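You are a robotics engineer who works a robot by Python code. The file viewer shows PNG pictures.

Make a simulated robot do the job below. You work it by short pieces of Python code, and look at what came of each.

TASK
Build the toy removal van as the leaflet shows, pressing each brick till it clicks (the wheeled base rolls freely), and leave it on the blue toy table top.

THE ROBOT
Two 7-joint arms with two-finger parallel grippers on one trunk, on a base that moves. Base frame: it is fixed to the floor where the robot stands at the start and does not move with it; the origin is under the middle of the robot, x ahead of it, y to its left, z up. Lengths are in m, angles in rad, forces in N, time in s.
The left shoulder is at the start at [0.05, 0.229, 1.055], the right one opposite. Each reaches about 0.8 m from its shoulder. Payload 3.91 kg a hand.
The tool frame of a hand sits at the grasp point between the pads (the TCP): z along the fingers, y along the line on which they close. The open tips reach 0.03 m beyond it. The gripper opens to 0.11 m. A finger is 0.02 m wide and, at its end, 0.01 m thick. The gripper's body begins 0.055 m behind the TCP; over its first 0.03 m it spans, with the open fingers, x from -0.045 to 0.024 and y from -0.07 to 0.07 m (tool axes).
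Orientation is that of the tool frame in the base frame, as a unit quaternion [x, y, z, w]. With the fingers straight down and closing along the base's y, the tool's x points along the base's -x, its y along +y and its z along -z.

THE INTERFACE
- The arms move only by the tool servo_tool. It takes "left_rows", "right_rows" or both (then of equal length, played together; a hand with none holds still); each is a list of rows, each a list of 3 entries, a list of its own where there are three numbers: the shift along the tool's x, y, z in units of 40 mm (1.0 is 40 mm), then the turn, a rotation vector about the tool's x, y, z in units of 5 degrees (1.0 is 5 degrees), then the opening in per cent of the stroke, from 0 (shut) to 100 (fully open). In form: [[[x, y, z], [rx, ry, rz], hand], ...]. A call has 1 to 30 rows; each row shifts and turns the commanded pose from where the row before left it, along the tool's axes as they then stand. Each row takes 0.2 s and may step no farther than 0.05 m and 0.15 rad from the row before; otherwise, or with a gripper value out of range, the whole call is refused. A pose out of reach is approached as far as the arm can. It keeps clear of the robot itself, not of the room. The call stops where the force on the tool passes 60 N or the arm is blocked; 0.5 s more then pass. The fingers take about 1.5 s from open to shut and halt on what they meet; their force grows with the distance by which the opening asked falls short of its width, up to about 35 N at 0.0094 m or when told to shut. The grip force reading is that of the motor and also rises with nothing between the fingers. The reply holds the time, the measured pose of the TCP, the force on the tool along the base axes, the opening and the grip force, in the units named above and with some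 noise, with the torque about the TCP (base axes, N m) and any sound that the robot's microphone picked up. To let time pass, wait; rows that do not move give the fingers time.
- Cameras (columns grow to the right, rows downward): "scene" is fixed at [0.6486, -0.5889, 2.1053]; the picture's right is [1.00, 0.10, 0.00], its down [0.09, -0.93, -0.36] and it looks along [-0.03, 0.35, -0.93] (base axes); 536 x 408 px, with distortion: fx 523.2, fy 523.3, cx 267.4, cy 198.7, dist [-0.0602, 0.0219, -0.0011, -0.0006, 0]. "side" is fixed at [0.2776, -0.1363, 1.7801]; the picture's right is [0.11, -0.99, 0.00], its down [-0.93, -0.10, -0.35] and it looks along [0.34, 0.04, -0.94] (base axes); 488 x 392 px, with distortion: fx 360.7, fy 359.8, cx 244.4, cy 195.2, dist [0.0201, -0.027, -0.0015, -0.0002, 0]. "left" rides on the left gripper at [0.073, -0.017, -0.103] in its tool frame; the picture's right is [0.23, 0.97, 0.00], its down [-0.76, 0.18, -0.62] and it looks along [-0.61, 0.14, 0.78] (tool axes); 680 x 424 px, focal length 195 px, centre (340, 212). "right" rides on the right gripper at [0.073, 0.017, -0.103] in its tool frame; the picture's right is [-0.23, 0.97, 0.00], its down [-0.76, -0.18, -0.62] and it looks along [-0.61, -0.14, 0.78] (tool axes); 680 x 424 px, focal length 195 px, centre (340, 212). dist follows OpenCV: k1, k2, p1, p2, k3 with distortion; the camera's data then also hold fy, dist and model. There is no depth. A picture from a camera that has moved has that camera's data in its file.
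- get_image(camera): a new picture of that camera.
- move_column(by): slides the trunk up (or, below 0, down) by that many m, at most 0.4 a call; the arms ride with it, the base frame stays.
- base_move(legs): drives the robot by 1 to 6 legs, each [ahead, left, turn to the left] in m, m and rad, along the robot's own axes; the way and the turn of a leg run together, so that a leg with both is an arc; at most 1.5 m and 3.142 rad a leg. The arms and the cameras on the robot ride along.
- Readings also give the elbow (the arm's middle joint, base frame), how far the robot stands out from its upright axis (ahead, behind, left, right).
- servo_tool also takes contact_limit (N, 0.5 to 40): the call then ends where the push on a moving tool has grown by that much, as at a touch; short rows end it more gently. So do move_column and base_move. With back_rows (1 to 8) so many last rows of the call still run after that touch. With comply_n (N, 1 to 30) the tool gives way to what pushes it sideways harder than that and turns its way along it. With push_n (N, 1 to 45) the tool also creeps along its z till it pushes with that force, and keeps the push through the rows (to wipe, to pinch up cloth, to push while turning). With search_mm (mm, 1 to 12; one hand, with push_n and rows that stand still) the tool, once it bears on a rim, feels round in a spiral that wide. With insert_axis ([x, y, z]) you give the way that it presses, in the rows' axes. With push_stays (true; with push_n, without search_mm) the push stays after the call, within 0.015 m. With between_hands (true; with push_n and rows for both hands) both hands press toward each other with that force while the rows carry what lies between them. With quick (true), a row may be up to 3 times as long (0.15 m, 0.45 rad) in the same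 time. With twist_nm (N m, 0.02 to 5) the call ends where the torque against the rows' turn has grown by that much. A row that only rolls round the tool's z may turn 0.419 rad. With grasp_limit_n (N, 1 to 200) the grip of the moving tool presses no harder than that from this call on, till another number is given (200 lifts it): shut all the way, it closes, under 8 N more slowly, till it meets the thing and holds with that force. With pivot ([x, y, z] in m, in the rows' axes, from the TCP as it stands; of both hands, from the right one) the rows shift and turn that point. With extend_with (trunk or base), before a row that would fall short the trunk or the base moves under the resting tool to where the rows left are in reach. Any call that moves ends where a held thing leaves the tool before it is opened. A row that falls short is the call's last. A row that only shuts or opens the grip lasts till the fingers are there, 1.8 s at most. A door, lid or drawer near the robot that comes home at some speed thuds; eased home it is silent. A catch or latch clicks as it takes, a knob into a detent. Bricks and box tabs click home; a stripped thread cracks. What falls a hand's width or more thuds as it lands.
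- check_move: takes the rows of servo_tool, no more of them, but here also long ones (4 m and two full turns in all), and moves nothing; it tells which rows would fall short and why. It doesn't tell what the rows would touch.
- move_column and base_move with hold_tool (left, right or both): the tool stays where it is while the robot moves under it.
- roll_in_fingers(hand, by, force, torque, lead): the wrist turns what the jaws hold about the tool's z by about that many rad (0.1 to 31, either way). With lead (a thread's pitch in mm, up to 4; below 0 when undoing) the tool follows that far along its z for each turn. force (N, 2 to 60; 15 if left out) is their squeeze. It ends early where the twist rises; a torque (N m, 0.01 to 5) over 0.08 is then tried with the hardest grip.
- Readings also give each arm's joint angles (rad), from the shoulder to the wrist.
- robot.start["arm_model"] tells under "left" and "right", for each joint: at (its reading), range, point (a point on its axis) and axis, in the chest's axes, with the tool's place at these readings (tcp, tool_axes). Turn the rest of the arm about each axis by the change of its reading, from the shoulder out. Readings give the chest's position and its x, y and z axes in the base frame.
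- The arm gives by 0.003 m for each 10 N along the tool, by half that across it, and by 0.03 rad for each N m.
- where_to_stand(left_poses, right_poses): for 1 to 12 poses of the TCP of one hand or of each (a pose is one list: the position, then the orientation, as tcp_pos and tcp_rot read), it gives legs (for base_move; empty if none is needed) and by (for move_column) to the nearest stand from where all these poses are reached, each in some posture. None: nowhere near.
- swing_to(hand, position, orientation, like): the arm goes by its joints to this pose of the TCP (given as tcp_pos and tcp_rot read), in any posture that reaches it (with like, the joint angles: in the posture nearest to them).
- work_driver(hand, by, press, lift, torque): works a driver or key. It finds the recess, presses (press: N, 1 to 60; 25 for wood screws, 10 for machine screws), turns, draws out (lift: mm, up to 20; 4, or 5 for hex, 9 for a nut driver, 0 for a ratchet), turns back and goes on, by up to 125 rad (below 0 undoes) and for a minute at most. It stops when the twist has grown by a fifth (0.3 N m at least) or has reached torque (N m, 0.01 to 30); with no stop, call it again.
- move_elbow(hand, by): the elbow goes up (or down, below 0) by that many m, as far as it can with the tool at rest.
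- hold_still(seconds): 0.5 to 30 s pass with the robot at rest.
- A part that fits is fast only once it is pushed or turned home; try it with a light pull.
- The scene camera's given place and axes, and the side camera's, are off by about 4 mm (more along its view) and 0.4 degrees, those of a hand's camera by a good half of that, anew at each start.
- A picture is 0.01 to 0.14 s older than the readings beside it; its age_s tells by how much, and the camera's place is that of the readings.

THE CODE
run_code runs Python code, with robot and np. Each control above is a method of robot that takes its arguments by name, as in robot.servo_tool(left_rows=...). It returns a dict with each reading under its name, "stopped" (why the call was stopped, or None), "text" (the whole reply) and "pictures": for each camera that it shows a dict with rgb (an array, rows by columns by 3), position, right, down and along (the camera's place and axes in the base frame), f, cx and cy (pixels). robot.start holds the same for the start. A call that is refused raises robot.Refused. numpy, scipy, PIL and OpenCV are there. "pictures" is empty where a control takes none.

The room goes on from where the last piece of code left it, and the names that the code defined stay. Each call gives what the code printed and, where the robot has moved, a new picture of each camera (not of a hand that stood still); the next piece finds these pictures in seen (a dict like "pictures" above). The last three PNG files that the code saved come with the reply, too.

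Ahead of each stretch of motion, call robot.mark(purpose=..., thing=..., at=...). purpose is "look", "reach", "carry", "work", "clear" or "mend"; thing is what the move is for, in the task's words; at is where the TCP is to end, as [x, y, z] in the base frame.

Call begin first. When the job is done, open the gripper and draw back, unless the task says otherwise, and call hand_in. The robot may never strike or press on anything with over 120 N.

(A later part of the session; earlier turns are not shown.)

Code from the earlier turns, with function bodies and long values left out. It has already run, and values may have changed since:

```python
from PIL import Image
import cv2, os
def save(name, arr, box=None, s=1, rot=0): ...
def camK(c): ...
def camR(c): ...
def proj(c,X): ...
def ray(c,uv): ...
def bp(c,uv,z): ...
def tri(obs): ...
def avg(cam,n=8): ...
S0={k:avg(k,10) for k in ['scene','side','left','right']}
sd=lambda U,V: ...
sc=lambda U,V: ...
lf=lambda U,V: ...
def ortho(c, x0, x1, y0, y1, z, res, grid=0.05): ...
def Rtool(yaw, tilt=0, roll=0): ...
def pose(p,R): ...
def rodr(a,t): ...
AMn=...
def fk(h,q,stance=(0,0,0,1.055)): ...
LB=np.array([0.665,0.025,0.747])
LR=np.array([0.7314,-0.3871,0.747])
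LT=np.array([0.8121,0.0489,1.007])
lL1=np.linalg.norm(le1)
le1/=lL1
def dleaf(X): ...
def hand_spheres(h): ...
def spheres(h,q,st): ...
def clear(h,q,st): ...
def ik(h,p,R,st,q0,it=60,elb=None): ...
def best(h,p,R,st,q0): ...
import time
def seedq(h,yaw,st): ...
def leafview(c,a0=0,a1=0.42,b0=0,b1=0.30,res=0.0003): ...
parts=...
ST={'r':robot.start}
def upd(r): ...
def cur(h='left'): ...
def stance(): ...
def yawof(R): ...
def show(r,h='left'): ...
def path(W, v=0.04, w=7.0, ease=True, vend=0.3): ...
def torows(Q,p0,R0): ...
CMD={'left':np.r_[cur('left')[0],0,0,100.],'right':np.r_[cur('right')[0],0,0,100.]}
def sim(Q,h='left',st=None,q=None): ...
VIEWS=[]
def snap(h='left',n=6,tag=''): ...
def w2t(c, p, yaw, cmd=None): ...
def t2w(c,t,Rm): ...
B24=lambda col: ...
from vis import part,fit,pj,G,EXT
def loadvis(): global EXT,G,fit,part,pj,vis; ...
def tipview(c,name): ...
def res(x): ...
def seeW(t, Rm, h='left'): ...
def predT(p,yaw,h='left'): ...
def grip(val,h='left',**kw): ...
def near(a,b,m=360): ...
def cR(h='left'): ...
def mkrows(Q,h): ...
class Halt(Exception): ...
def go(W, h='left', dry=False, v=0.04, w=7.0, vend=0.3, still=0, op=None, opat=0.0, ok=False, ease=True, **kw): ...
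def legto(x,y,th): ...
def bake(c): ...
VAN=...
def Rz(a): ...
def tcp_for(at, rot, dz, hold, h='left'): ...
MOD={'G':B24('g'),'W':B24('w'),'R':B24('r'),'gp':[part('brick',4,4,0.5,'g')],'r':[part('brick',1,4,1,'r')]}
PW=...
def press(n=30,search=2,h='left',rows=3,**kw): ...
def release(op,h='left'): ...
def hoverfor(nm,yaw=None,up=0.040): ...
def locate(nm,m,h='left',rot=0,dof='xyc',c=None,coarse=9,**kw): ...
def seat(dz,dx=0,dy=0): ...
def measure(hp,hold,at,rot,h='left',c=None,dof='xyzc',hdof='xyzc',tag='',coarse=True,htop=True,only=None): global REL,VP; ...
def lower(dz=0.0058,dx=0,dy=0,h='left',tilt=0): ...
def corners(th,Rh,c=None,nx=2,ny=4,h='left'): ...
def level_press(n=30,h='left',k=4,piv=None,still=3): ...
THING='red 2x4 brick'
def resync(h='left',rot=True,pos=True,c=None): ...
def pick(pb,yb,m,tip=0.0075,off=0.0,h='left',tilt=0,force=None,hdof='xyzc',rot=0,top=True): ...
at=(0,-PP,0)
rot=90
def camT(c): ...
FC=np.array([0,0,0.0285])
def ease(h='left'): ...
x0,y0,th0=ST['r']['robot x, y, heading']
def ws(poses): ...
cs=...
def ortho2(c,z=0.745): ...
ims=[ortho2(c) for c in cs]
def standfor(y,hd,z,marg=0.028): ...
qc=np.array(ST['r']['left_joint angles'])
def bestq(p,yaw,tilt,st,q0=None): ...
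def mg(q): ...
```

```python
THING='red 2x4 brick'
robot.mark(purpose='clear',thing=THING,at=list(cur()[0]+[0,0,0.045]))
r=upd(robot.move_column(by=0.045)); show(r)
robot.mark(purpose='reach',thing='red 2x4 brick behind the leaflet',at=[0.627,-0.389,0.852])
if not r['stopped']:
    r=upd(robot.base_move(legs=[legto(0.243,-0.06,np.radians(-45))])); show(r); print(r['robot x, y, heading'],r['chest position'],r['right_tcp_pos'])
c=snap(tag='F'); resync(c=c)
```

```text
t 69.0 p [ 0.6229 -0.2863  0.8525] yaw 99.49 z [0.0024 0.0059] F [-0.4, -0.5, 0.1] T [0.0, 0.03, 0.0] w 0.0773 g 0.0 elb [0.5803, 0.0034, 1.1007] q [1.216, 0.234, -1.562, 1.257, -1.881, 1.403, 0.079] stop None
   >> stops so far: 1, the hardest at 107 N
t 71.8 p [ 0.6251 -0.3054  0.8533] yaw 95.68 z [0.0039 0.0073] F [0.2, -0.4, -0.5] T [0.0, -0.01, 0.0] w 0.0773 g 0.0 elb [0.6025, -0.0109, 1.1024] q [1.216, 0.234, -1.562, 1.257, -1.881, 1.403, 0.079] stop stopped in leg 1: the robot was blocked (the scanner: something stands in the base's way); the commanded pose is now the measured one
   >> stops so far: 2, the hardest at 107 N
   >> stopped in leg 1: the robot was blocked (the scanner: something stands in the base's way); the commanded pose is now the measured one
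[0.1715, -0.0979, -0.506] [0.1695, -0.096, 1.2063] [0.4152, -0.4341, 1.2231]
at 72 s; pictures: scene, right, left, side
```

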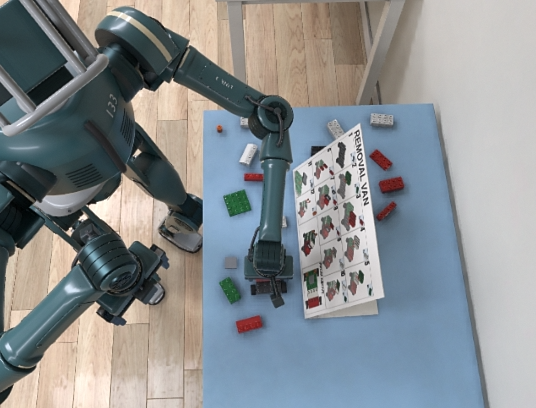

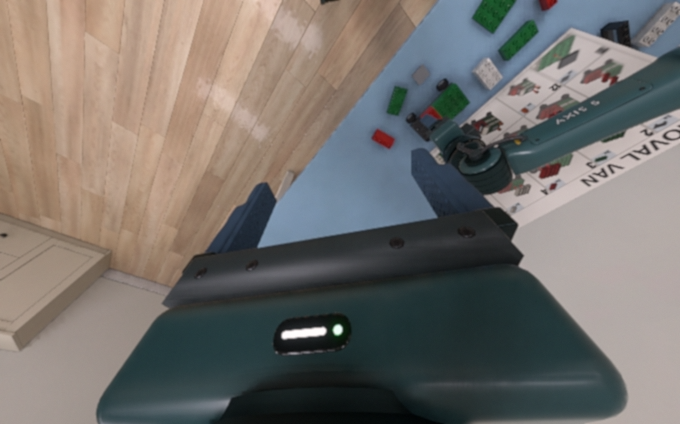

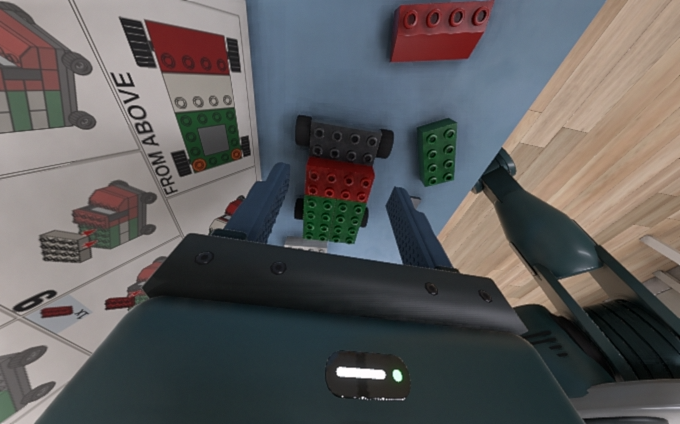

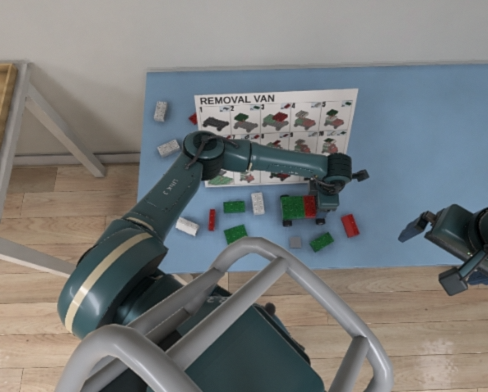

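```python
print(bp(S0['side'],[(192,288),(192,277),(181,288)],0), bp(VIEWS[1],[(362,78),(375,77),(362,92)],0))
LEG=np.array([0.42,0.125])
t0=time.time()
for hd in (-30,-45,-60):
  for y in (-0.17,-0.21):
    for z in (1.15,1.21,1.27):
        st=list(standfor(y,hd,z,0.028)); st[0]=min(st[0],LEG[0]-np.sqrt(max(0,0.343**2-(y-LEG[1])**2))); s='%s '%np.round(st,3)
        for nm,p,yaw,tl in [('R2',(0.945,0.008,0.749),102,0),('R2',(0.945,0.008,0.749),102,15),('r2',(0.931,-0.072,0.749),135,0),('r2',(0.931,-0.072,0.749),135,-10),('rp',(0.91,0.08,0.745),48,0)]:
            b=bestq(p,yaw,tl,st); s+=' %s/%d:'%(nm,tl)+('--' if b is None else '%.3f'%(b[0]))
        print(s)
print(time.time()-t0)
```

```text
[[0.4276343  0.13346509 0.        ]
 [0.47903633 0.14188809 0.        ]
 [0.4218078  0.18588115 0.        ]] [[0.44017437 0.14273124 0.        ]
 [0.42948365 0.19312015 0.        ]
 [0.48699984 0.15302508 0.        ]]
[ 0.245 -0.17  -0.524  1.15 ]  R2/0:0.014 R2/15:0.021 r2/0:0.006 r2/-10:-0.001 rp/0:0.035
[ 0.245 -0.17  -0.524  1.21 ]  R2/0:0.014 R2/15:0.013 r2/0:0.006 r2/-10:-- rp/0:0.025
[ 0.245 -0.17  -0.524  1.27 ]  R2/0:-- R2/15:-- r2/0:-- r2/-10:-- rp/0:0.013
[ 0.294 -0.21  -0.524  1.15 ]  R2/0:0.028 R2/15:0.030 r2/0:0.022 r2/-10:0.029 rp/0:0.038
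[ 0.294 -0.21  -0.524  1.21 ]  R2/0:0.037 R2/15:0.033 r2/0:0.026 r2/-10:0.032 rp/0:0.034
[ 0.294 -0.21  -0.524  1.27 ]  R2/0:0.038 R2/15:0.032 r2/0:0.027 r2/-10:0.026 rp/0:0.031
[ 0.245 -0.17  -0.785  1.15 ]  R2/0:0.022 R2/15:0.024 r2/0:0.016 r2/-10:0.024 rp/0:0.034
[ 0.245 -0.17  -0.785  1.21 ]  R2/0:0.033 R2/15:0.028 r2/0:0.023 r2/-10:0.027 rp/0:0.029
[ 0.245 -0.17  -0.785  1.27 ]  R2/0:0.033 R2/15:0.027 r2/0:0.023 r2/-10:0.019 rp/0:0.026
[ 0.261 -0.21  -0.785  1.15 ]  R2/0:0.019 R2/15:0.019 r2/0:0.015 r2/-10:0.027 rp/0:0.028
[ 0.261 -0.21  -0.785  1.21 ]  R2/0:0.036 R2/15:0.029 r2/0:0.026 r2/-10:0.034 rp/0:0.026
[ 0.261 -0.21  -0.785  1.27 ]  R2/0:0.039 R2/15:0.031 r2/0:0.029 r2/-10:0.033 rp/0:0.026
[ 0.233 -0.17  -1.047  1.15 ]  R2/0:0.041 R2/15:0.034 r2/0:0.028 r2/-10:0.034 rp/0:0.026
[ 0.233 -0.17  -1.047  1.21 ]  R2/0:0.036 R2/15:0.030 r2/0:0.024 r2/-10:0.034 rp/0:0.027
[ 0.233 -0.17  -1.047  1.27 ]  R2/0:0.038 R2/15:0.028 r2/0:0.029 r2/-10:0.032 rp/0:0.025
[ 0.237 -0.21  -1.047  1.15 ]  R2/0:0.039 R2/15:0.029 r2/0:0.028 r2/-10:0.036 rp/0:0.022
[ 0.237 -0.21  -1.047  1.21 ]  R2/0:0.034 R2/15:0.028 r2/0:0.022 r2/-10:0.033 rp/0:0.022
[ 0.237 -0.21  -1.047  1.27 ]  R2/0:0.035 R2/15:0.020 r2/0:0.028 r2/-10:0.033 rp/0:0.020
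13.028651237487793
at 72 s; pictures: none, as the robot has not moved
```

```python
st=(0.255,-0.2,np.radians(-45),1.21)
for nm,(x,y,yaw) in parts.items():
    z=0.83 if 'van' in nm else 0.75
    b=bestq((x,y,z),yaw if nm!='win' else 277,0,st)
    print(nm,'--' if b is None else '%.3f %s'%(b[0],np.round(b[1],1)),end='; ')
def legs_via(P):
    cur0=ST['r']['robot x, y, heading']; L=[]; x0,y0,t0=cur0
    for x,y,th in P:
        th=np.radians(th); d=th-t0; c,s=np.cos(t0),np.sin(t0)
        loc=np.array([[c,s],[-s,c]])@np.array([x-x0,y-y0])
        V=np.eye(2) if abs(d)<1e-4 else np.array([[np.sin(d),-(1-np.cos(d))],[1-np.cos(d),np.sin(d)]])/d
        a=np.linalg.solve(V,loc); L.append([float(a[0]),float(a[1]),float(d)]); x0,y0,t0=x,y,th
    return L
robot.mark(purpose='reach',thing='red 2x4 brick behind the leaflet',at=list(cur()[0]))
r=upd(robot.base_move(legs=legs_via([(0.198,-0.16,-37),(0.255,-0.2,-45)]),hold_tool='left')); print(); show(r); print(r['robot x, y, heading'],r['chest position'],r['right_tcp_pos'])
c=snap(tag='F'); resync(c=c)
```

```text
G1 --; G2 0.060 [ 0.7  1.5 -1.9  2.3 -2.6  0.9 -1. ]; G3 0.112 [-0.1  0.9 -1.   2.4 -2.8  1.5 -1.1]; G4 0.140 [ 1.5  0.3 -2.4  2.  -2.1  0.9  0.1]; R1 0.026 [ 0.2  1.8 -1.7  1.9 -2.8  0.1  1. ]; R2 0.033 [ 1.5  1.2 -2.5  1.  -0.9  0.7 -1.1]; W1 0.000 [ 0.8  1.3 -1.8  2.2 -2.4  1.   0.6]; W2 0.045 [ 0.9  1.8 -2.1  1.5 -1.1  0.5 -2.4]; W3 0.101 [-0.2  1.3 -0.4  0.7 -1.2  1.  -1.8]; W4 --; r1 --; r2 0.022 [ 1.6  1.1 -2.5  1.2 -1.   0.7 -0.2]; win -0.003 [-0.8  1.9 -0.7  1.8 -0.6  0.   1.8]; rs 0.081 [ 1.2  0.5 -1.8  1.7 -2.   1.2  0.9]; rp 0.024 [ 1.5  1.4 -2.5  1.1 -1.   0.7 -2.1]; ws --; gp --; tile 0.134 [ 1.5  0.4 -2.5  2.2 -2.4  0.9 -0.1]; o1 --; o2 0.006 [-1.   2.  -0.5  1.5 -0.   0.3 -2. ]; vanL 0.113 [ 1.8  0.9 -2.5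  2.3 -2.1  0.9 -0.6]; vanA 0.065 [ 1.5  0.9 -2.1  2.2 -2.   1.2  0.8]; 
t 74.3 p [ 0.6269 -0.3049  0.8522] yaw 95.68 z [0.0054 0.0059] F [0.0, 0.1, -0.7] T [0.02, 0.01, 0.0] w 0.0773 g 0.1 elb [0.614, -0.0113, 1.0978] q [1.21, 0.307, -1.564, 1.351, -1.892, 1.401, 0.126] stop stopped in leg 1: the robot was blocked (the scanner: something stands in the base's way); the commanded pose is now the measured one
   >> stops so far: 3, the hardest at 107 N
   >> stopped in leg 1: the robot was blocked (the scanner: something stands in the base's way); the commanded pose is now the measured one
[0.1731, -0.1071, -0.527] [0.1748, -0.1064, 1.2072] [0.4113, -0.4507, 1.2245]
at 74 s; pictures: scene, right, side
```

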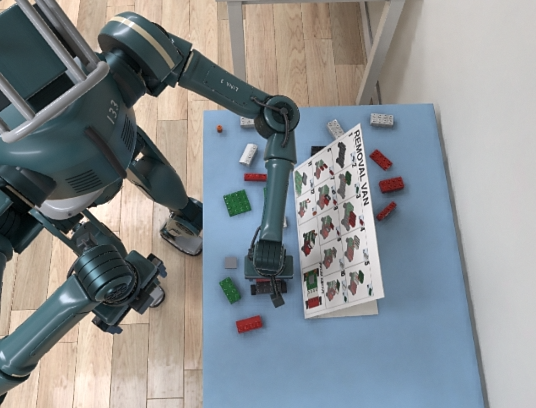

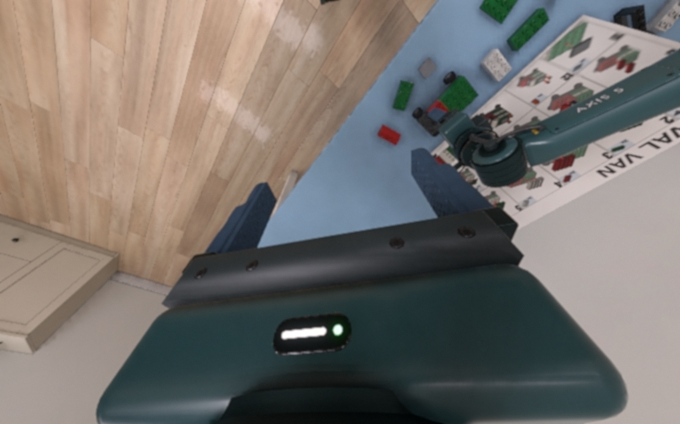

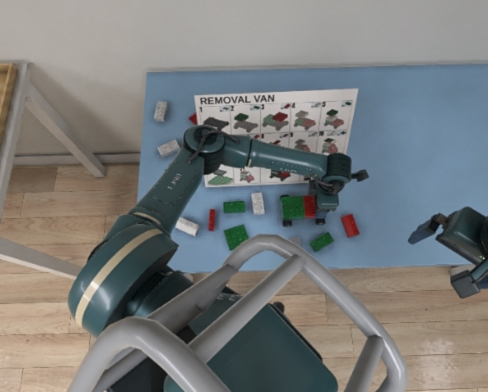

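```python
x0,y0,th0=ST['r']['robot x, y, heading']
seenst=set()
for z in (1.1,0.95,0.78):
  for y in (0.15,0.05,-0.05,-0.15,-0.3,-0.45):
    s=''
    for x in (0.93,0.97,1.01,1.04):
        w=ws([pose((x,y,z),Rtool(102))]); s+=' | '+str(w)
    print(z,y,s)
```

```text
1.1 0.15  | None | None | None | None
1.1 0.05  | [  0.173  -0.107 -90.184   0.      0.241] | None | None | None
1.1 -0.05  | [  0.173  -0.107 -90.184   0.      0.241] | None | None | None
1.1 -0.15  | [  0.2    -0.21  -90.184   0.      0.225] | [  0.2    -0.21  -90.184   0.      0.225] | None | None
1.1 -0.3  | [  0.2    -0.21  -90.184   0.      0.225] | [  0.2    -0.21  -90.184   0.      0.225] | None | None
1.1 -0.45  | [  0.217  -0.48  -90.184   0.      0.237] | [  0.217  -0.48  -90.184   0.      0.237] | [  0.217  -0.48  -90.184   0.      0.237] | None
0.95 0.15  | [  0.173  -0.107 -60.218  -0.2     0.241] | None | None | None
0.95 0.05  | [  0.173  -0.107 -60.218  -0.2     0.241] | None | None | None
0.95 -0.05  | [  0.2    -0.21  -60.218  -0.2     0.225] | [  0.2    -0.21  -60.218  -0.2     0.225] | None | None
0.95 -0.15  | [  0.227  -0.312 -60.218  -0.2     0.209] | [  0.227  -0.312 -60.218  -0.2     0.209] | [  0.227  -0.312 -60.218  -0.2     0.209] | None
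0.95 -0.3  | [  0.227  -0.312 -60.218  -0.2     0.209] | [  0.254  -0.415 -60.218  -0.2     0.192] | [  0.254  -0.415 -60.218  -0.2     0.192] | [  0.254  -0.415 -60.218  -0.2     0.192]
0.95 -0.45  | [  0.254  -0.415 -60.218  -0.2     0.192] | [  0.254  -0.415 -60.218  -0.2     0.192] | [  0.254  -0.415 -60.218  -0.2     0.192] | [  0.282  -0.517 -90.184  -0.2     0.176]
0.78 0.15  | [  0.173  -0.107 -45.206  -0.2     0.241] | None | None | None
0.78 0.05  | [  0.173  -0.107 -60.218  -0.2     0.241] | [  0.173  -0.107 -60.218  -0.2     0.241] | None | None
0.78 -0.05  | [  0.2    -0.21  -60.218  -0.2     0.225] | [  0.2    -0.21  -60.218  -0.2     0.225] | None | None
0.78 -0.15  | [  0.227  -0.312 -60.218  -0.2     0.209] | [  0.227  -0.312 -60.218  -0.2     0.209] | [  0.227  -0.312 -60.218  -0.2     0.209] | None
0.78 -0.3  | [  0.227  -0.312 -60.218  -0.2     0.209] | [  0.254  -0.415 -60.218  -0.2     0.192] | [  0.254  -0.415 -60.218  -0.2     0.192] | [  0.254  -0.415 -60.218  -0.2     0.192]
0.78 -0.45  | [  0.254  -0.415 -60.218  -0.2     0.192] | [  0.254  -0.415 -60.218  -0.2     0.192] | [  0.254  -0.415 -60.218  -0.2     0.192] | [  0.292  -0.35  -90.184  -0.4     0.148]
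at 74 s; pictures: scene, side
```

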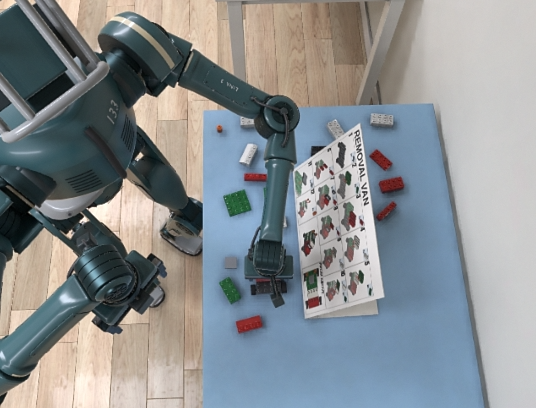

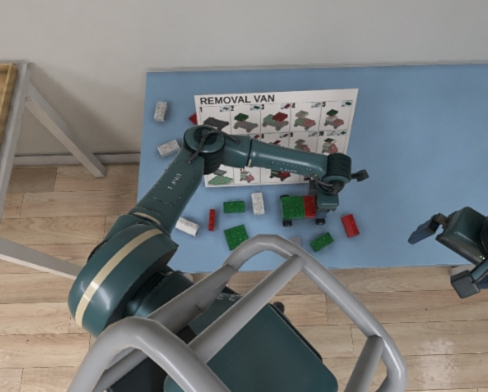

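```python
def bestsw(p,yaw,tilt,st,ret=False):
    R=Rtool(yaw,tilt); P=np.array(p)-R.apply(FC); out=[]
    for q0 in ([1.2,1.3,-1.8,1.2,-1.5,1.0,0],[0.3,1.6,-1.0,1.0,-1.2,0.8,0],[2.2,1.4,-2.4,1.0,-1.0,0.7,0]):
        q0=np.array(q0); az=np.degrees(np.arctan2(p[1]-st[1],p[0]-st[0]-0.2)); q0[6]=np.clip(np.radians(yaw-az-180+20),-2.9,2.9)
        q,e=ik('left',P,R,st,q0)
        if e>1e-3: continue
        out.append((clear('left',q,st),q))
        for k in range(7):
            q2,e=ik('left',P,R,st,q,elb=fk('left',q,st)[2][3,2]+0.025,it=12); q2,e=ik('left',P,R,st,q2,it=15)
            if e<1e-3: q=q2; out.append((clear('left',q,st),q))
    return max(out,key=lambda a:a[0]) if out else None
for z,d in ((1.065,0.198),(1.165,0.212),(1.21,0.222)):
  for y in (0.1,0.0,-0.07,-0.15):
        st=(0.383+(0.193-y)*0.105-d,y,np.radians(-84),z); s='%s '%np.round(st,3)
        for nm,p,yaw,tl in [('R2',(0.945,0.008,0.749),102,0),('r2',(0.931,-0.072,0.751),135,0),('r2',(0.931,-0.072,0.751),135,-10),('r2',(0.931,-0.072,0.751),135,10),('rp',(0.91,0.08,0.745),48,0)]:
            b=bestsw(p,yaw,tl,st); s+=' %s/%d:'%(nm,tl)+('--' if b is None else '%.3f'%(b[0]))
        print(s,np.round(bestsw((0.931,-0.072,0.751),135,0,st)[1],2))
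rr=avg('right',4); s1=avg('scene',2); s2=avg('side',2)
save('a.png',rr['rgb'],(400,0,680,260),5)
```

```text
[ 0.195  0.1   -1.466  1.065]  R2/0:0.028 r2/0:0.013 r2/-10:-0.018 r2/10:0.005 rp/0:0.061 [-0.41  1.94 -0.7   1.16 -0.55  0.87 -0.2 ]
[ 0.205  0.    -1.466  1.065]  R2/0:0.028 r2/0:0.016 r2/-10:0.021 r2/10:0.005 rp/0:0.045 [-0.36  2.07 -1.15  1.33 -0.03  0.7  -0.67]
[ 0.213 -0.07  -1.466  1.065]  R2/0:0.027 r2/0:0.018 r2/-10:0.024 r2/10:0.005 rp/0:0.029 [-0.11  2.06 -1.45  1.38 -0.    0.67 -0.83]
[ 0.221 -0.15  -1.466  1.065]  R2/0:0.022 r2/0:0.017 r2/-10:0.024 r2/10:0.003 rp/0:0.007 [ 0.21  2.06 -1.8   1.37  0.    0.68 -1.  ]
[ 0.181  0.1   -1.466  1.165]  R2/0:0.024 r2/0:0.011 r2/-10:-0.002 r2/10:0.006 rp/0:0.048 [ 1.56  1.43 -2.55  0.85 -0.79  0.89 -0.19]
[ 0.191  0.    -1.466  1.165]  R2/0:0.032 r2/0:0.021 r2/-10:0.019 r2/10:0.009 rp/0:0.032 [-0.81  1.8  -0.7   1.07 -0.08  0.66 -0.65]
[ 0.199 -0.07  -1.466  1.165]  R2/0:0.030 r2/0:0.023 r2/-10:0.026 r2/10:0.010 rp/0:0.018 [-0.05  1.75 -1.43  1.13 -0.14  0.63 -0.75]
[ 0.207 -0.15  -1.466  1.165]  R2/0:0.019 r2/0:0.022 r2/-10:0.027 r2/10:0.008 rp/0:-0.004 [ 0.47  1.77 -2.07  1.12  0.04  0.63 -1.02]
[ 0.171  0.1   -1.466  1.21 ]  R2/0:0.016 r2/0:0.003 r2/-10:-- r2/10:0.002 rp/0:0.039 [ 1.13  1.22 -2.53  0.56 -0.25  0.88 -0.44]
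[ 0.181  0.    -1.466  1.21 ]  R2/0:0.025 r2/0:0.016 r2/-10:0.009 r2/10:0.007 rp/0:0.023 [ 1.23  1.48 -2.55  0.85 -0.39  0.73 -0.52]
[ 0.189 -0.07  -1.466  1.21 ]  R2/0:0.023 r2/0:0.019 r2/-10:0.018 r2/10:0.008 rp/0:0.007 [-0.3   1.58 -1.16  0.93 -0.18  0.66 -0.74]
[ 0.197 -0.15  -1.466  1.21 ]  R2/0:0.013 r2/0:0.017 r2/-10:0.019 r2/10:0.005 rp/0:-0.017 [ 0.27  1.57 -2.05  0.91  0.34  0.68 -1.15]
at 74 s; pictures: a.png
```

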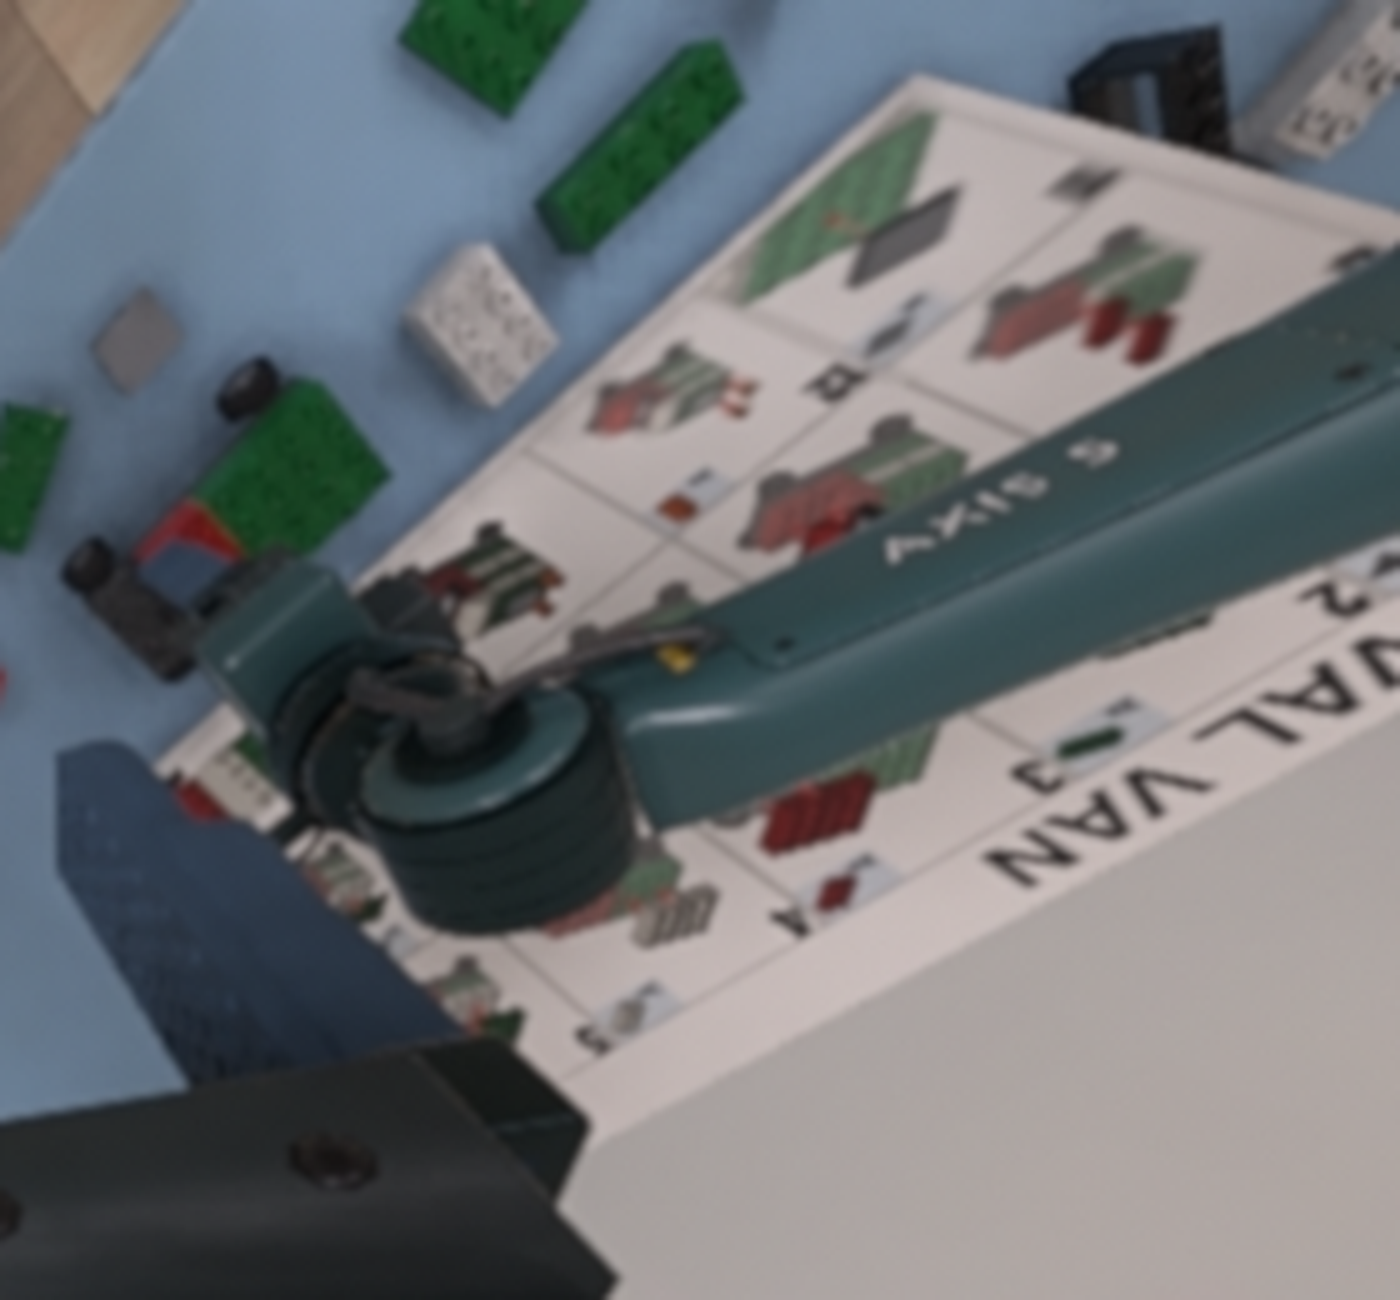

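```python
robot.mark(purpose='reach',thing='red 2x4 brick behind the leaflet',at=list(cur()[0]))
r=upd(robot.move_column(by=-0.08,hold_tool='left')); show(r)
if not r['stopped']:
    r=upd(robot.base_move(legs=legs_via([(0.145,-0.075,-50),(0.155,-0.03,-80),(0.192,-0.02,-85)]),hold_tool='left')); show(r); print(r['robot x, y, heading'],r['chest position'],r['right_tcp_pos'])
c=snap(tag='F'); resync(c=c)
```

```text
t 76.2 p [ 0.6271 -0.3048  0.8526] yaw 95.68 z [0.0054 0.0059] F [-0.1, 0.5, 0.0] T [0.01, 0.01, 0.0] w 0.0773 g 0.1 elb [0.626, -0.0073, 1.0533] q [1.332, 0.346, -1.497, 1.463, -1.798, 1.541, 0.168] stop None
   >> stops so far: 3, the hardest at 107 N
t 86.2 p [ 0.6269 -0.3044  0.852 ] yaw 95.75 z [0.0056 0.0003] F [-0.2, 1.1, 0.8] T [-0.01, 0.01, 0.0] w 0.0773 g 0.0 elb [0.7125, -0.0311, 1.1151] q [1.127, 1.517, -1.398, 2.026, -1.719, 1.344, 0.473] stop stopped in leg 3: the robot was blocked (the scanner: something stands in the base's way); the commanded pose is now the measured one
   >> stops so far: 4, the hardest at 107 N
   >> stopped in leg 3: the robot was blocked (the scanner: something stands in the base's way); the commanded pose is now the measured one
[0.1727, -0.0264, -1.416] [0.1683, -0.0257, 1.1265] [0.0506, -0.4244, 1.1457]
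at 86 s; pictures: scene, right, side
```

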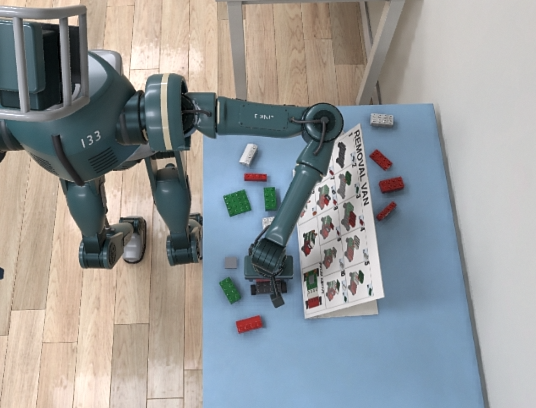

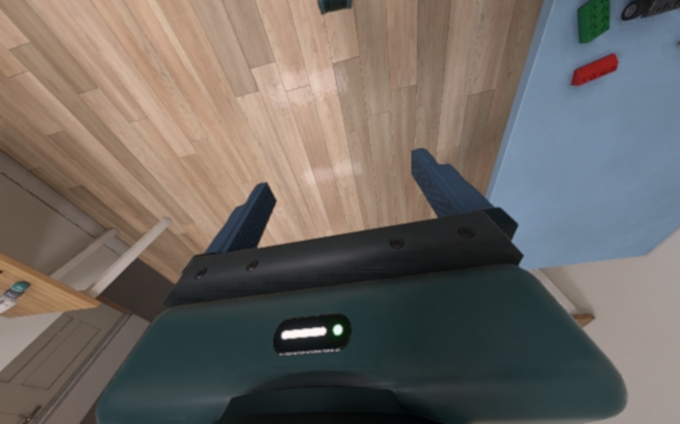

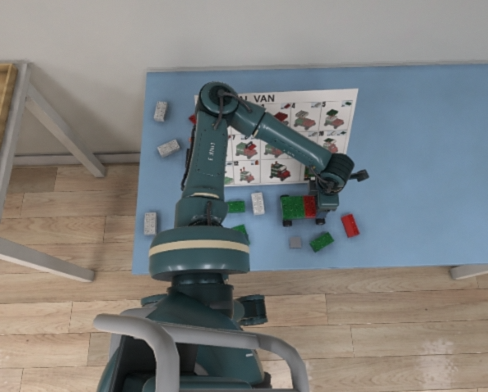

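```python
st0=stance(); print(st0, 'now clear',clear('left',np.array(ST['r']['left_joint angles']),st0))
for z in (1.03,1.08,1.1265,1.17):
    st=st0[:3]+(z,); s='%s '%np.round(st,3)
    for nm,p,yaw,tl in [('R2',(0.945,0.008,0.749),102,0),('R2',(0.945,0.008,0.749),102,10),('R2',(0.945,0.008,0.749),102,20),('r2',(0.931,-0.072,0.751),135,0),('r2',(0.931,-0.072,0.751),135,-8),('rp',(0.91,0.08,0.745),48,0),('rp',(0.91,0.08,0.745),48,15)]:
        b=bestsw(p,yaw,tl,st); s+=' %s/%d:'%(nm,tl)+('--' if b is None else '%.3f'%(b[0]))
    print(s)
for p,yaw in [((0.945,0.008,0.749),102),((0.931,-0.072,0.751),135),((0.91,0.08,0.745),48)]:
    b=bestsw(p,yaw,0,st0); print(np.round(b[1],2),np.round(fk('left',b[1],st0)[2][3],3))
# leaflet corners seen from the hand cameras
for c in VIEWS:
    uv=proj(c,[LT,LB,LR,LT+le1*lL1]); Y=(np.array([LT,LB,LR,LT+le1*lL1])-c['position'])@camR(c).T
    print(c['tag'],[tuple(np.round(u)) if (y[2]>0 and 0<u[0]<680 and 0<u[1]<424) else None for u,y in zip(uv,Y)])
```

```text
(0.1683, -0.0257, np.float64(-1.4180101537343865), 1.1265) now clear 0.06020714683486357
[ 0.168 -0.026 -1.418  1.03 ]  R2/0:0.006 R2/10:0.014 R2/20:0.038 r2/0:-0.001 r2/-8:-0.001 rp/0:0.037 rp/15:0.057
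[ 0.168 -0.026 -1.418  1.08 ]  R2/0:0.013 R2/10:0.011 R2/20:0.032 r2/0:0.006 r2/-8:0.006 rp/0:0.032 rp/15:0.049
[ 0.168 -0.026 -1.418  1.126]  R2/0:0.017 R2/10:0.015 R2/20:0.025 r2/0:0.010 r2/-8:0.009 rp/0:0.027 rp/15:0.039
[ 0.168 -0.026 -1.418  1.17 ]  R2/0:0.018 R2/10:0.016 R2/20:0.016 r2/0:0.010 r2/-8:0.008 rp/0:0.021 rp/15:0.020
[-0.2   1.73 -1.29  0.89 -0.1   0.83 -1.41] [ 0.71  -0.004  1.154]
[-0.75  1.86 -0.77  1.02 -0.03  0.77 -0.71] [ 0.709 -0.056  1.172]
[ 2.09  2.27 -2.03  1.06 -1.83  1.38 -1.99] [0.625 0.152 1.027]
start [(np.float64(218.0), np.float64(352.0)), (np.float64(258.0), np.float64(170.0)), (np.float64(32.0), np.float64(156.0)), None]
G1 hover [None, (np.float64(304.0), np.float64(270.0)), (np.float64(54.0), np.float64(273.0)), None]
G1 gripped [None, (np.float64(310.0), np.float64(294.0)), (np.float64(64.0), np.float64(292.0)), None]
G1 hover 2 [None, (np.float64(308.0), np.float64(280.0)), (np.float64(27.0), np.float64(278.0)), None]
G1 down [None, (np.float64(307.0), np.float64(303.0)), (np.float64(6.0), np.float64(301.0)), None]
G1 gripped [None, (np.float64(307.0), np.float64(303.0)), (np.float64(6.0), np.float64(301.0)), None]
after base [None, (np.float64(590.0), np.float64(134.0)), (np.float64(296.0), np.float64(233.0)), None]
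G1 over van [None, (np.float64(505.0), np.float64(248.0)), (np.float64(171.0), np.float64(186.0)), None]
G1 low [None, (np.float64(505.0), np.float64(253.0)), (np.float64(162.0), np.float64(189.0)), None]
G1 touch [None, (np.float64(505.0), np.float64(253.0)), (np.float64(162.0), np.float64(189.0)), None]
G1 pressed [None, (np.float64(512.0), np.float64(257.0)), (np.float64(164.0), np.float64(193.0)), None]
G3 hover [None, (np.float64(427.0), np.float64(288.0)), (np.float64(134.0), np.float64(253.0)), None]
green 2x4 brick gripped [None, (np.float64(435.0), np.float64(309.0)), (np.float64(115.0), np.float64(275.0)), None]
G3 over van [None, (np.float64(488.0), np.float64(267.0)), (np.float64(178.0), np.float64(215.0)), None]
G3 low [None, (np.float64(492.0), np.float64(266.0)), (np.float64(178.0), np.float64(213.0)), None]
G3 touch [None, (np.float64(491.0), np.float64(267.0)), (np.float64(174.0), np.float64(214.0)), None]
G3 pressed [None, (np.float64(494.0), np.float64(268.0)), (np.float64(180.0), np.float64(214.0)), None]
G3 pressed 2 [None, (np.float64(497.0), np.float64(276.0)), (np.float64(180.0), np.float64(209.0)), None]
G3 pressed 3 [None, (np.float64(500.0), np.float64(272.0)), (np.float64(181.0), np.float64(216.0)), None]
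after G3 [None, (np.float64(497.0), np.float64(270.0)), (np.float64(176.0), np.float64(215.0)), None]
R1 hover [None, (np.float64(461.0), np.float64(48.0)), None, None]
red 2x4 brick gripped [None, (np.float64(497.0), np.float64(41.0)), None, None]
R1 over van [None, (np.float64(256.0), np.float64(302.0)), None, None]
R1 low [None, (np.float64(251.0), np.float64(305.0)), None, None]
R1 pressed [None, (np.float64(251.0), np.float64(308.0)), None, None]
R1 released [None, (np.float64(251.0), np.float64(306.0)), None, None]
F [None, (np.float64(271.0), np.float64(291.0)), None, None]
F [None, (np.float64(271.0), np.float64(292.0)), None, None]
F [None, (np.float64(271.0), np.float64(292.0)), None, None]
at 86 s; pictures: none, as the robot has not moved
```

```python
def simv(Q,q=None,st=None,every=2):
    st=st or stance(); q=np.array(ST['r']['left_joint angles']) if q is None else q
    for i,x in enumerate(Q):
        q,e=ik('left',x[:3],Rtool(x[3],x[4]),st,q)
        if i%every==0 or i==len(Q)-1: print(i,np.round(x[:4],3),'q',np.round(q,2),'elb',np.round(fk('left',q,st)[2][3],3),'cl %.3f e %.4f'%(clear('left',q,st),e))
    return q
p0=CMD['left'][:3]
W=[(p0[0]+0.005,p0[1]+0.01,0.90,96),(0.70,-0.2,1.06,98),(0.86,-0.055,1.085,101),(0.94,0.005,1.03,102),(0.945,0.008,0.93,102)]
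Q=go(W,dry=True); q=simv(Q)
# backwards from the wanted end posture
qe=bestsw((0.945,0.008,0.749),102,0,stance())[1]
Qb=path([(0.945,0.008,0.778,102,0,0),(0.945,0.008,0.93,102,0,0),(0.94,0.005,1.03,102,0,0),(0.86,-0.055,1.085,101,0,0),(0.70,-0.2,1.06,98,0,0),(0.63,-0.3,0.9,98,0,0),(0.63,-0.32,0.81,98,0,0)])
q=simv(Qb,qe)
```

```text
19 rows; model (np.float64(0.033), 14, np.float64(0.0), array([ 1.56,  2.03, -1.59,  1.07, -1.55,  1.55, -0.9 ]))
every row is in reach
0 [ 0.627 -0.304  0.852 95.746] q [ 1.13  1.52 -1.4   2.03 -1.71  1.34  0.47] elb [ 0.712 -0.025  1.115] cl 0.060 e 0.0000
2 [ 0.633 -0.293  0.906 96.043] q [ 1.21  1.6  -1.32  2.08 -1.62  1.47  0.44] elb [ 0.711 -0.004  1.128] cl 0.080 e 0.0000
4 [ 0.651 -0.265  0.977 96.656] q [ 1.32  1.71 -1.2   2.1  -1.48  1.66  0.36] elb [0.705 0.03  1.14 ] cl 0.096 e 0.0000
6 [ 0.679 -0.226  1.04  97.455] q [ 1.41  1.82 -1.08  2.06 -1.37  1.84  0.25] elb [0.695 0.062 1.145] cl 0.098 e 0.0000
8 [ 0.726 -0.172  1.069 98.591] q [ 1.44  1.96 -1.04  1.96 -1.36  1.93  0.04] elb [0.677 0.104 1.149] cl 0.064 e 0.0000
10 [ 0.783 -0.119  1.079 99.718] q [ 1.45  2.06 -1.05  1.78 -1.42  1.96 -0.21] elb [0.662 0.129 1.152] cl 0.037 e 0.0000
12 [ 8.43000e-01 -6.90000e-02  1.08500e+00  1.00746e+02] q [ 1.43  2.08 -1.05  1.54 -1.51  1.98 -0.48] elb [0.657 0.135 1.155] cl 0.058 e 0.0000
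14 [ 9.03000e-01 -2.20000e-02  1.07000e+00  1.01581e+02] q [ 1.4   2.05 -1.07  1.24 -1.61  1.92 -0.75] elb [0.663 0.126 1.158] cl 0.033 e 0.0000
16 [9.420e-01 6.000e-03 1.014e+00 1.020e+02] q [ 1.44  2.02 -1.27  1.06 -1.62  1.76 -0.9 ] elb [0.669 0.118 1.147] cl 0.052 e 0.0000
18 [9.45e-01 8.00e-03 9.47e-01 1.02e+02] q [ 1.54  2.03 -1.53  1.07 -1.57  1.59 -0.9 ] elb [0.667 0.122 1.131] cl 0.047 e 0.0000
19 [9.45e-01 8.00e-03 9.30e-01 1.02e+02] q [ 1.56  2.03 -1.59  1.07 -1.55  1.55 -0.9 ] elb [0.667 0.122 1.127] cl 0.046 e 0.0000
0 [9.45e-01 8.00e-03 7.78e-01 1.02e+02] q [-0.2   1.73 -1.29  0.89 -0.1   0.83 -1.41] elb [ 0.71  -0.004  1.155] cl 0.018 e 0.0000
2 [9.45e-01 8.00e-03 8.34e-01 1.02e+02] q [-0.18  1.88 -1.37  1.   -0.01  0.88 -1.44] elb [ 0.703 -0.012  1.201] cl 0.057 e 0.0000
4 [9.45e-01 8.00e-03 9.13e-01 1.02e+02] q [-0.15  2.06 -1.43  1.07  0.03  0.98 -1.46] elb [ 0.685 -0.018  1.253] cl 0.046 e 0.0000
6 [9.43e-01 7.00e-03 9.92e-01 1.02e+02] q [-0.12  2.2  -1.47  1.07  0.04  1.13 -1.47] elb [ 0.665 -0.022  1.292] cl 0.053 e 0.0000
8 [ 9.19000e-01 -1.00000e-02  1.06000e+00  1.01768e+02] q [-0.12  2.38 -1.45  1.16  0.04  1.21 -1.45] elb [ 0.631 -0.033  1.336] cl 0.037 e 0.0000
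10 [ 8.60000e-01 -5.50000e-02  1.08500e+00  1.00998e+02] q [ 0.01  2.55 -1.3   1.46 -0.17  1.15 -1.23] elb [ 0.59  -0.014  1.372] cl 0.036 e 0.0203
12 [ 0.799 -0.105  1.081 99.798] q [ 0.4   2.55 -1.    1.72 -0.7   1.23 -0.68] elb [0.575 0.075 1.358] cl 0.041 e 0.0004
14 [ 0.741 -0.158  1.072 98.521] q [ 0.4   2.55 -0.83  1.92 -0.76  1.19 -0.43] elb [0.573 0.072 1.36 ] cl 0.053 e 0.0000
16 [ 0.689 -0.213  1.053 98.   ] q [ 0.26  2.53 -0.64  2.04 -0.74  1.08 -0.22] elb [0.579 0.036 1.37 ] cl 0.094 e 0.0000
18 [ 0.653 -0.257  0.998 98.   ] q [ 0.03  2.48 -0.49  2.1  -0.79  0.89 -0.03] elb [ 0.599 -0.021  1.366] cl 0.103 e 0.0000
20 [ 0.633 -0.29   0.929 98.   ] q [-0.29  2.45 -0.35  2.1  -0.88  0.67  0.14] elb [ 0.616 -0.092  1.346] cl 0.091 e 0.0000
22 [ 0.63  -0.312  0.855 98.   ] q [-0.62  2.43 -0.22  2.   -0.95  0.49  0.24] elb [ 0.628 -0.159  1.303] cl 0.060 e 0.0000
24 [ 0.63 -0.32  0.81 98.  ] q [-0.82  2.44 -0.16  1.92 -0.98  0.4   0.28] elb [ 0.631 -0.192  1.272] cl 0.038 e 0.0000
at 86 s; pictures: scene, side
```

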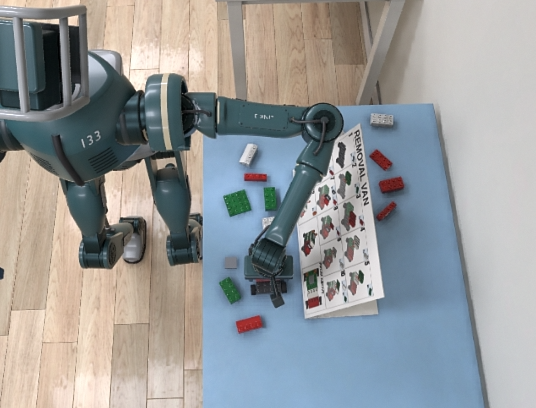

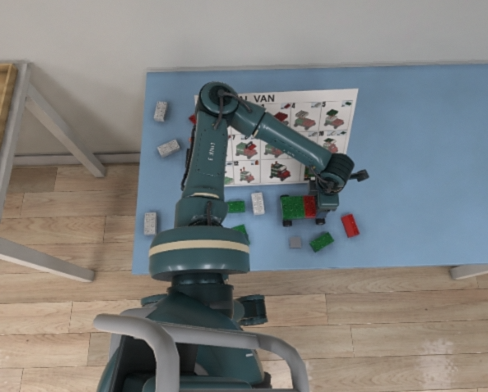

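```python
W=[(p0[0]+0.005,p0[1]+0.01,0.90,96),(0.69,-0.21,1.06,98),(0.86,-0.055,1.092,101),(0.94,0.005,1.05,102),(0.946,0.008,0.95,102)]
robot.mark(purpose='reach',thing='red 2x4 brick behind the leaflet',at=[0.946,0.008,0.95])
go(W,v=0.035,op=74,opat=0.3)
c=snap(tag='behind high'); print('model clearance',clear('left',np.array(ST['r']['left_joint angles']),stance()))
im=cv2.resize(c['rgb'],None,fx=2.2,fy=2.2,interpolation=cv2.INTER_CUBIC)
def drawleaf(im,c,z):
    for A,B in ((LB,LT),(LT,LT+le1*lL1),(LB,LR)):
        X=A+(B-A)*np.linspace(0,1,40)[:,None]; ok=((X-c['position'])@camR(c).T)[:,2]>0.02
        for u in proj(c,X[ok])*z:
            if abs(u).max()<5000: cv2.circle(im,(int(u[0]),int(u[1])),2,(255,255,0),-1)
drawleaf(im,c,2.2); Image.fromarray(im).save('a.png')
```

```text
t 91.0 p [0.9455 0.0054 0.9518] yaw 102.02 z [-0.0031  0.0025] F [-0.7, 0.4, 0.5] T [0.03, 0.04, -0.01] w 0.0811 g 0.1 elb [0.6681, 0.1115, 1.1762] q [1.157, 2.04, -1.464, 1.068, -1.283, 1.435, -0.925] stop None
   >> left joints allow a turn about the tool's z of: [2.094, -4.014]
   >> stops so far: 4, the hardest at 107 N
   err mm [-0.5 -2.6  1.8] rot [0.14 0.18 0.02]
model clearance 0.04822919348575665
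at 91 s; pictures: scene, left, side, a.png
```

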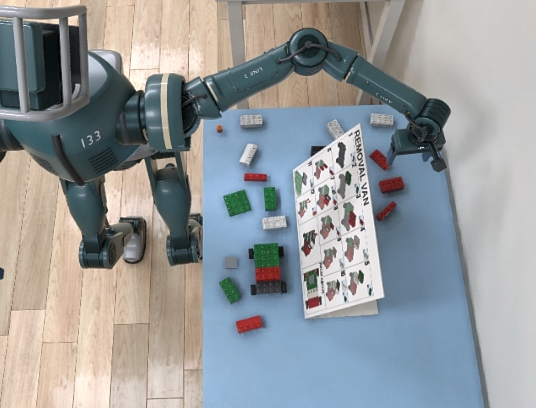

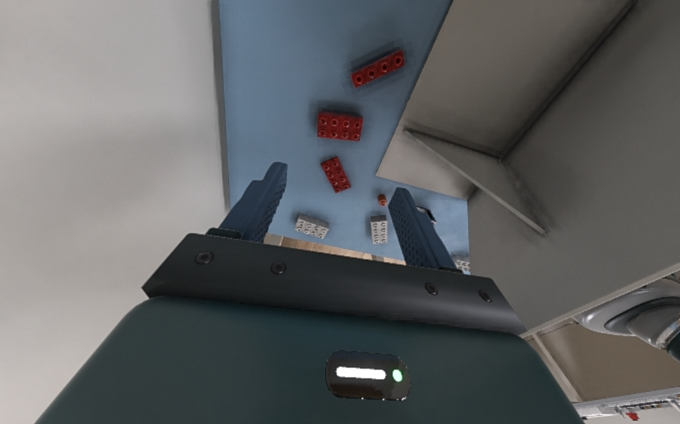

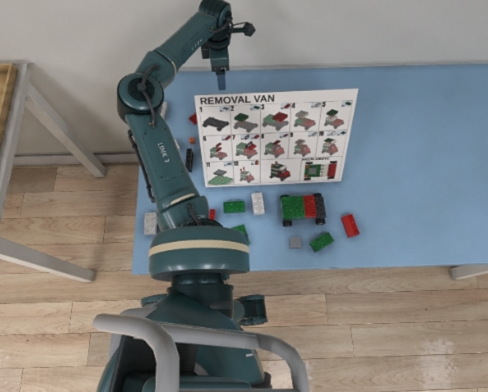

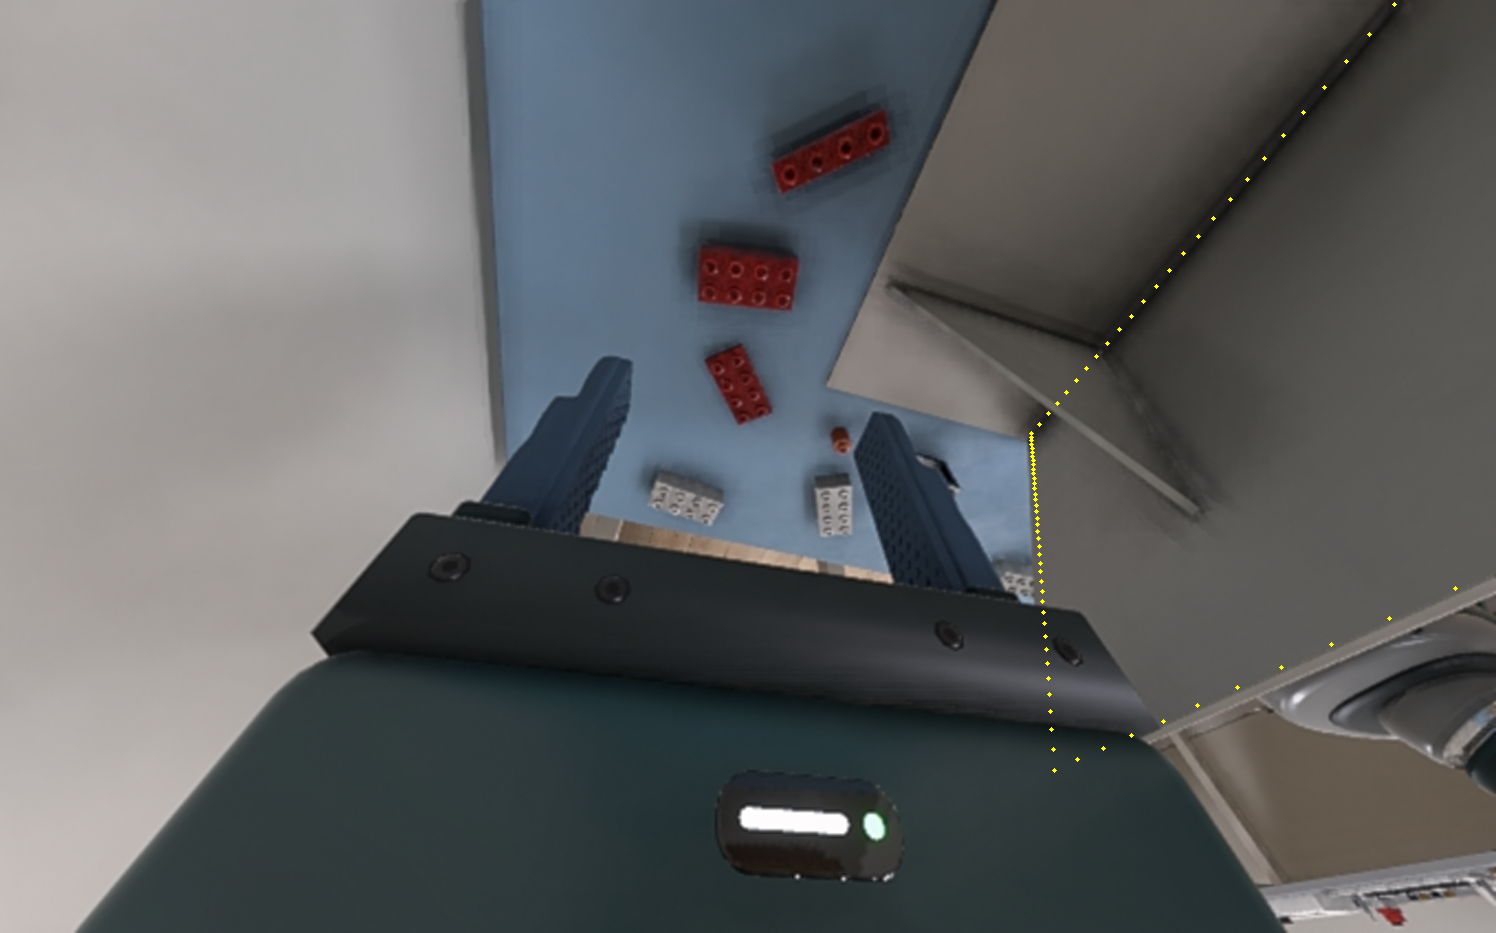

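```python
MOD['rp']=[part('brick',2,4,1/3,'r')]
PW.update(R2=(0.945,0.008,102),r2=(0.931,-0.072,135),rp=(0.91,0.08,48),W3=(0.91,0.208,88),W2=(0.783,0.164,33))
c=VIEWS[-1]
for nm,m in (('R2',B24('r')),('r2',MOD['r']),('rp',MOD['rp']),('W3',B24('w')),('W2',B24('w'))):
    p,a=locate(nm,m,c=c); PW[nm]=(p[0],p[1],a); os.replace('a.png','m_%s.png'%nm)
ims=[Image.open('m_%s.png'%n) for n in ('R2','r2','rp','W3','W2')]
sheet=Image.new('RGB',(1500,1000))
for i,im in enumerate(ims): sheet.paste(im.resize((int(im.width*330/im.height),330)),((i%2)*750,(i//2)*333))
sheet.save('a.png')
print('o2',bp(c,[(840/2.2,440/2.2)],0.755))
st=stance(); qe=bestsw((*PW['R2'][:2],0.750),PW['R2'][2],0,st); print(qe)
q,e=ik('left',CMD['left'][:3],cR(),st,qe[1]); print(np.round(q,2),fk('left',q,st)[2][3])
robot.mark(purpose='reach',thing='red 2x4 brick behind the leaflet',at=list(cur()[0]))
r=upd(robot.move_elbow(hand='left',by=0.10)); show(r)
```

```text
R2 at [0.9466 0.0097 0.7408] yaw 109.69 e 0.66 free z [0.9466 0.0097 0.7411] gap 0.26
r2 at [ 0.9336 -0.0709  0.7408] yaw 137.32 e 0.57 free z [ 0.9339 -0.0708  0.7424] gap 0.37
rp at [0.9161 0.0876 0.7408] yaw 48.79 e 0.53 free z [0.9166 0.0864 0.7436] gap 0.30
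W3 at [0.9153 0.2131 0.7408] yaw 89.82 e 0.67 free z [0.9149 0.2135 0.7403] gap -0.16
W2 at [0.7825 0.1623 0.7408] yaw 34.03 e 0.49 free z [0.7814 0.1636 0.739 ] gap 0.14
o2 [[0.81684071 0.09686266 0.755     ]]
(np.float64(0.017975849991941593), array([-0.22208251,  1.72346086, -1.28287095,  0.87833124, -0.08361894,
        0.84337001, -1.28085793]))
[-0.18  2.13 -1.45  1.06  0.09  1.06 -1.5 ] [ 0.67726477 -0.02658492  1.27047691]
t 92.7 p [0.9466 0.0043 0.9511] yaw 102.02 z [-0.0019  0.0041] F [-0.2, -1.3, 0.9] T [-0.01, -0.02, 0.03] w 0.0811 g 0.0 elb [0.6738, 0.0352, 1.2622] q [0.255, 2.1, -1.419, 1.068, -0.44, 1.1, -1.222] stop None
   >> stops so far: 4, the hardest at 107 N
at 93 s; pictures: scene, side, m_W3.png, m_W2.png, a.png
```

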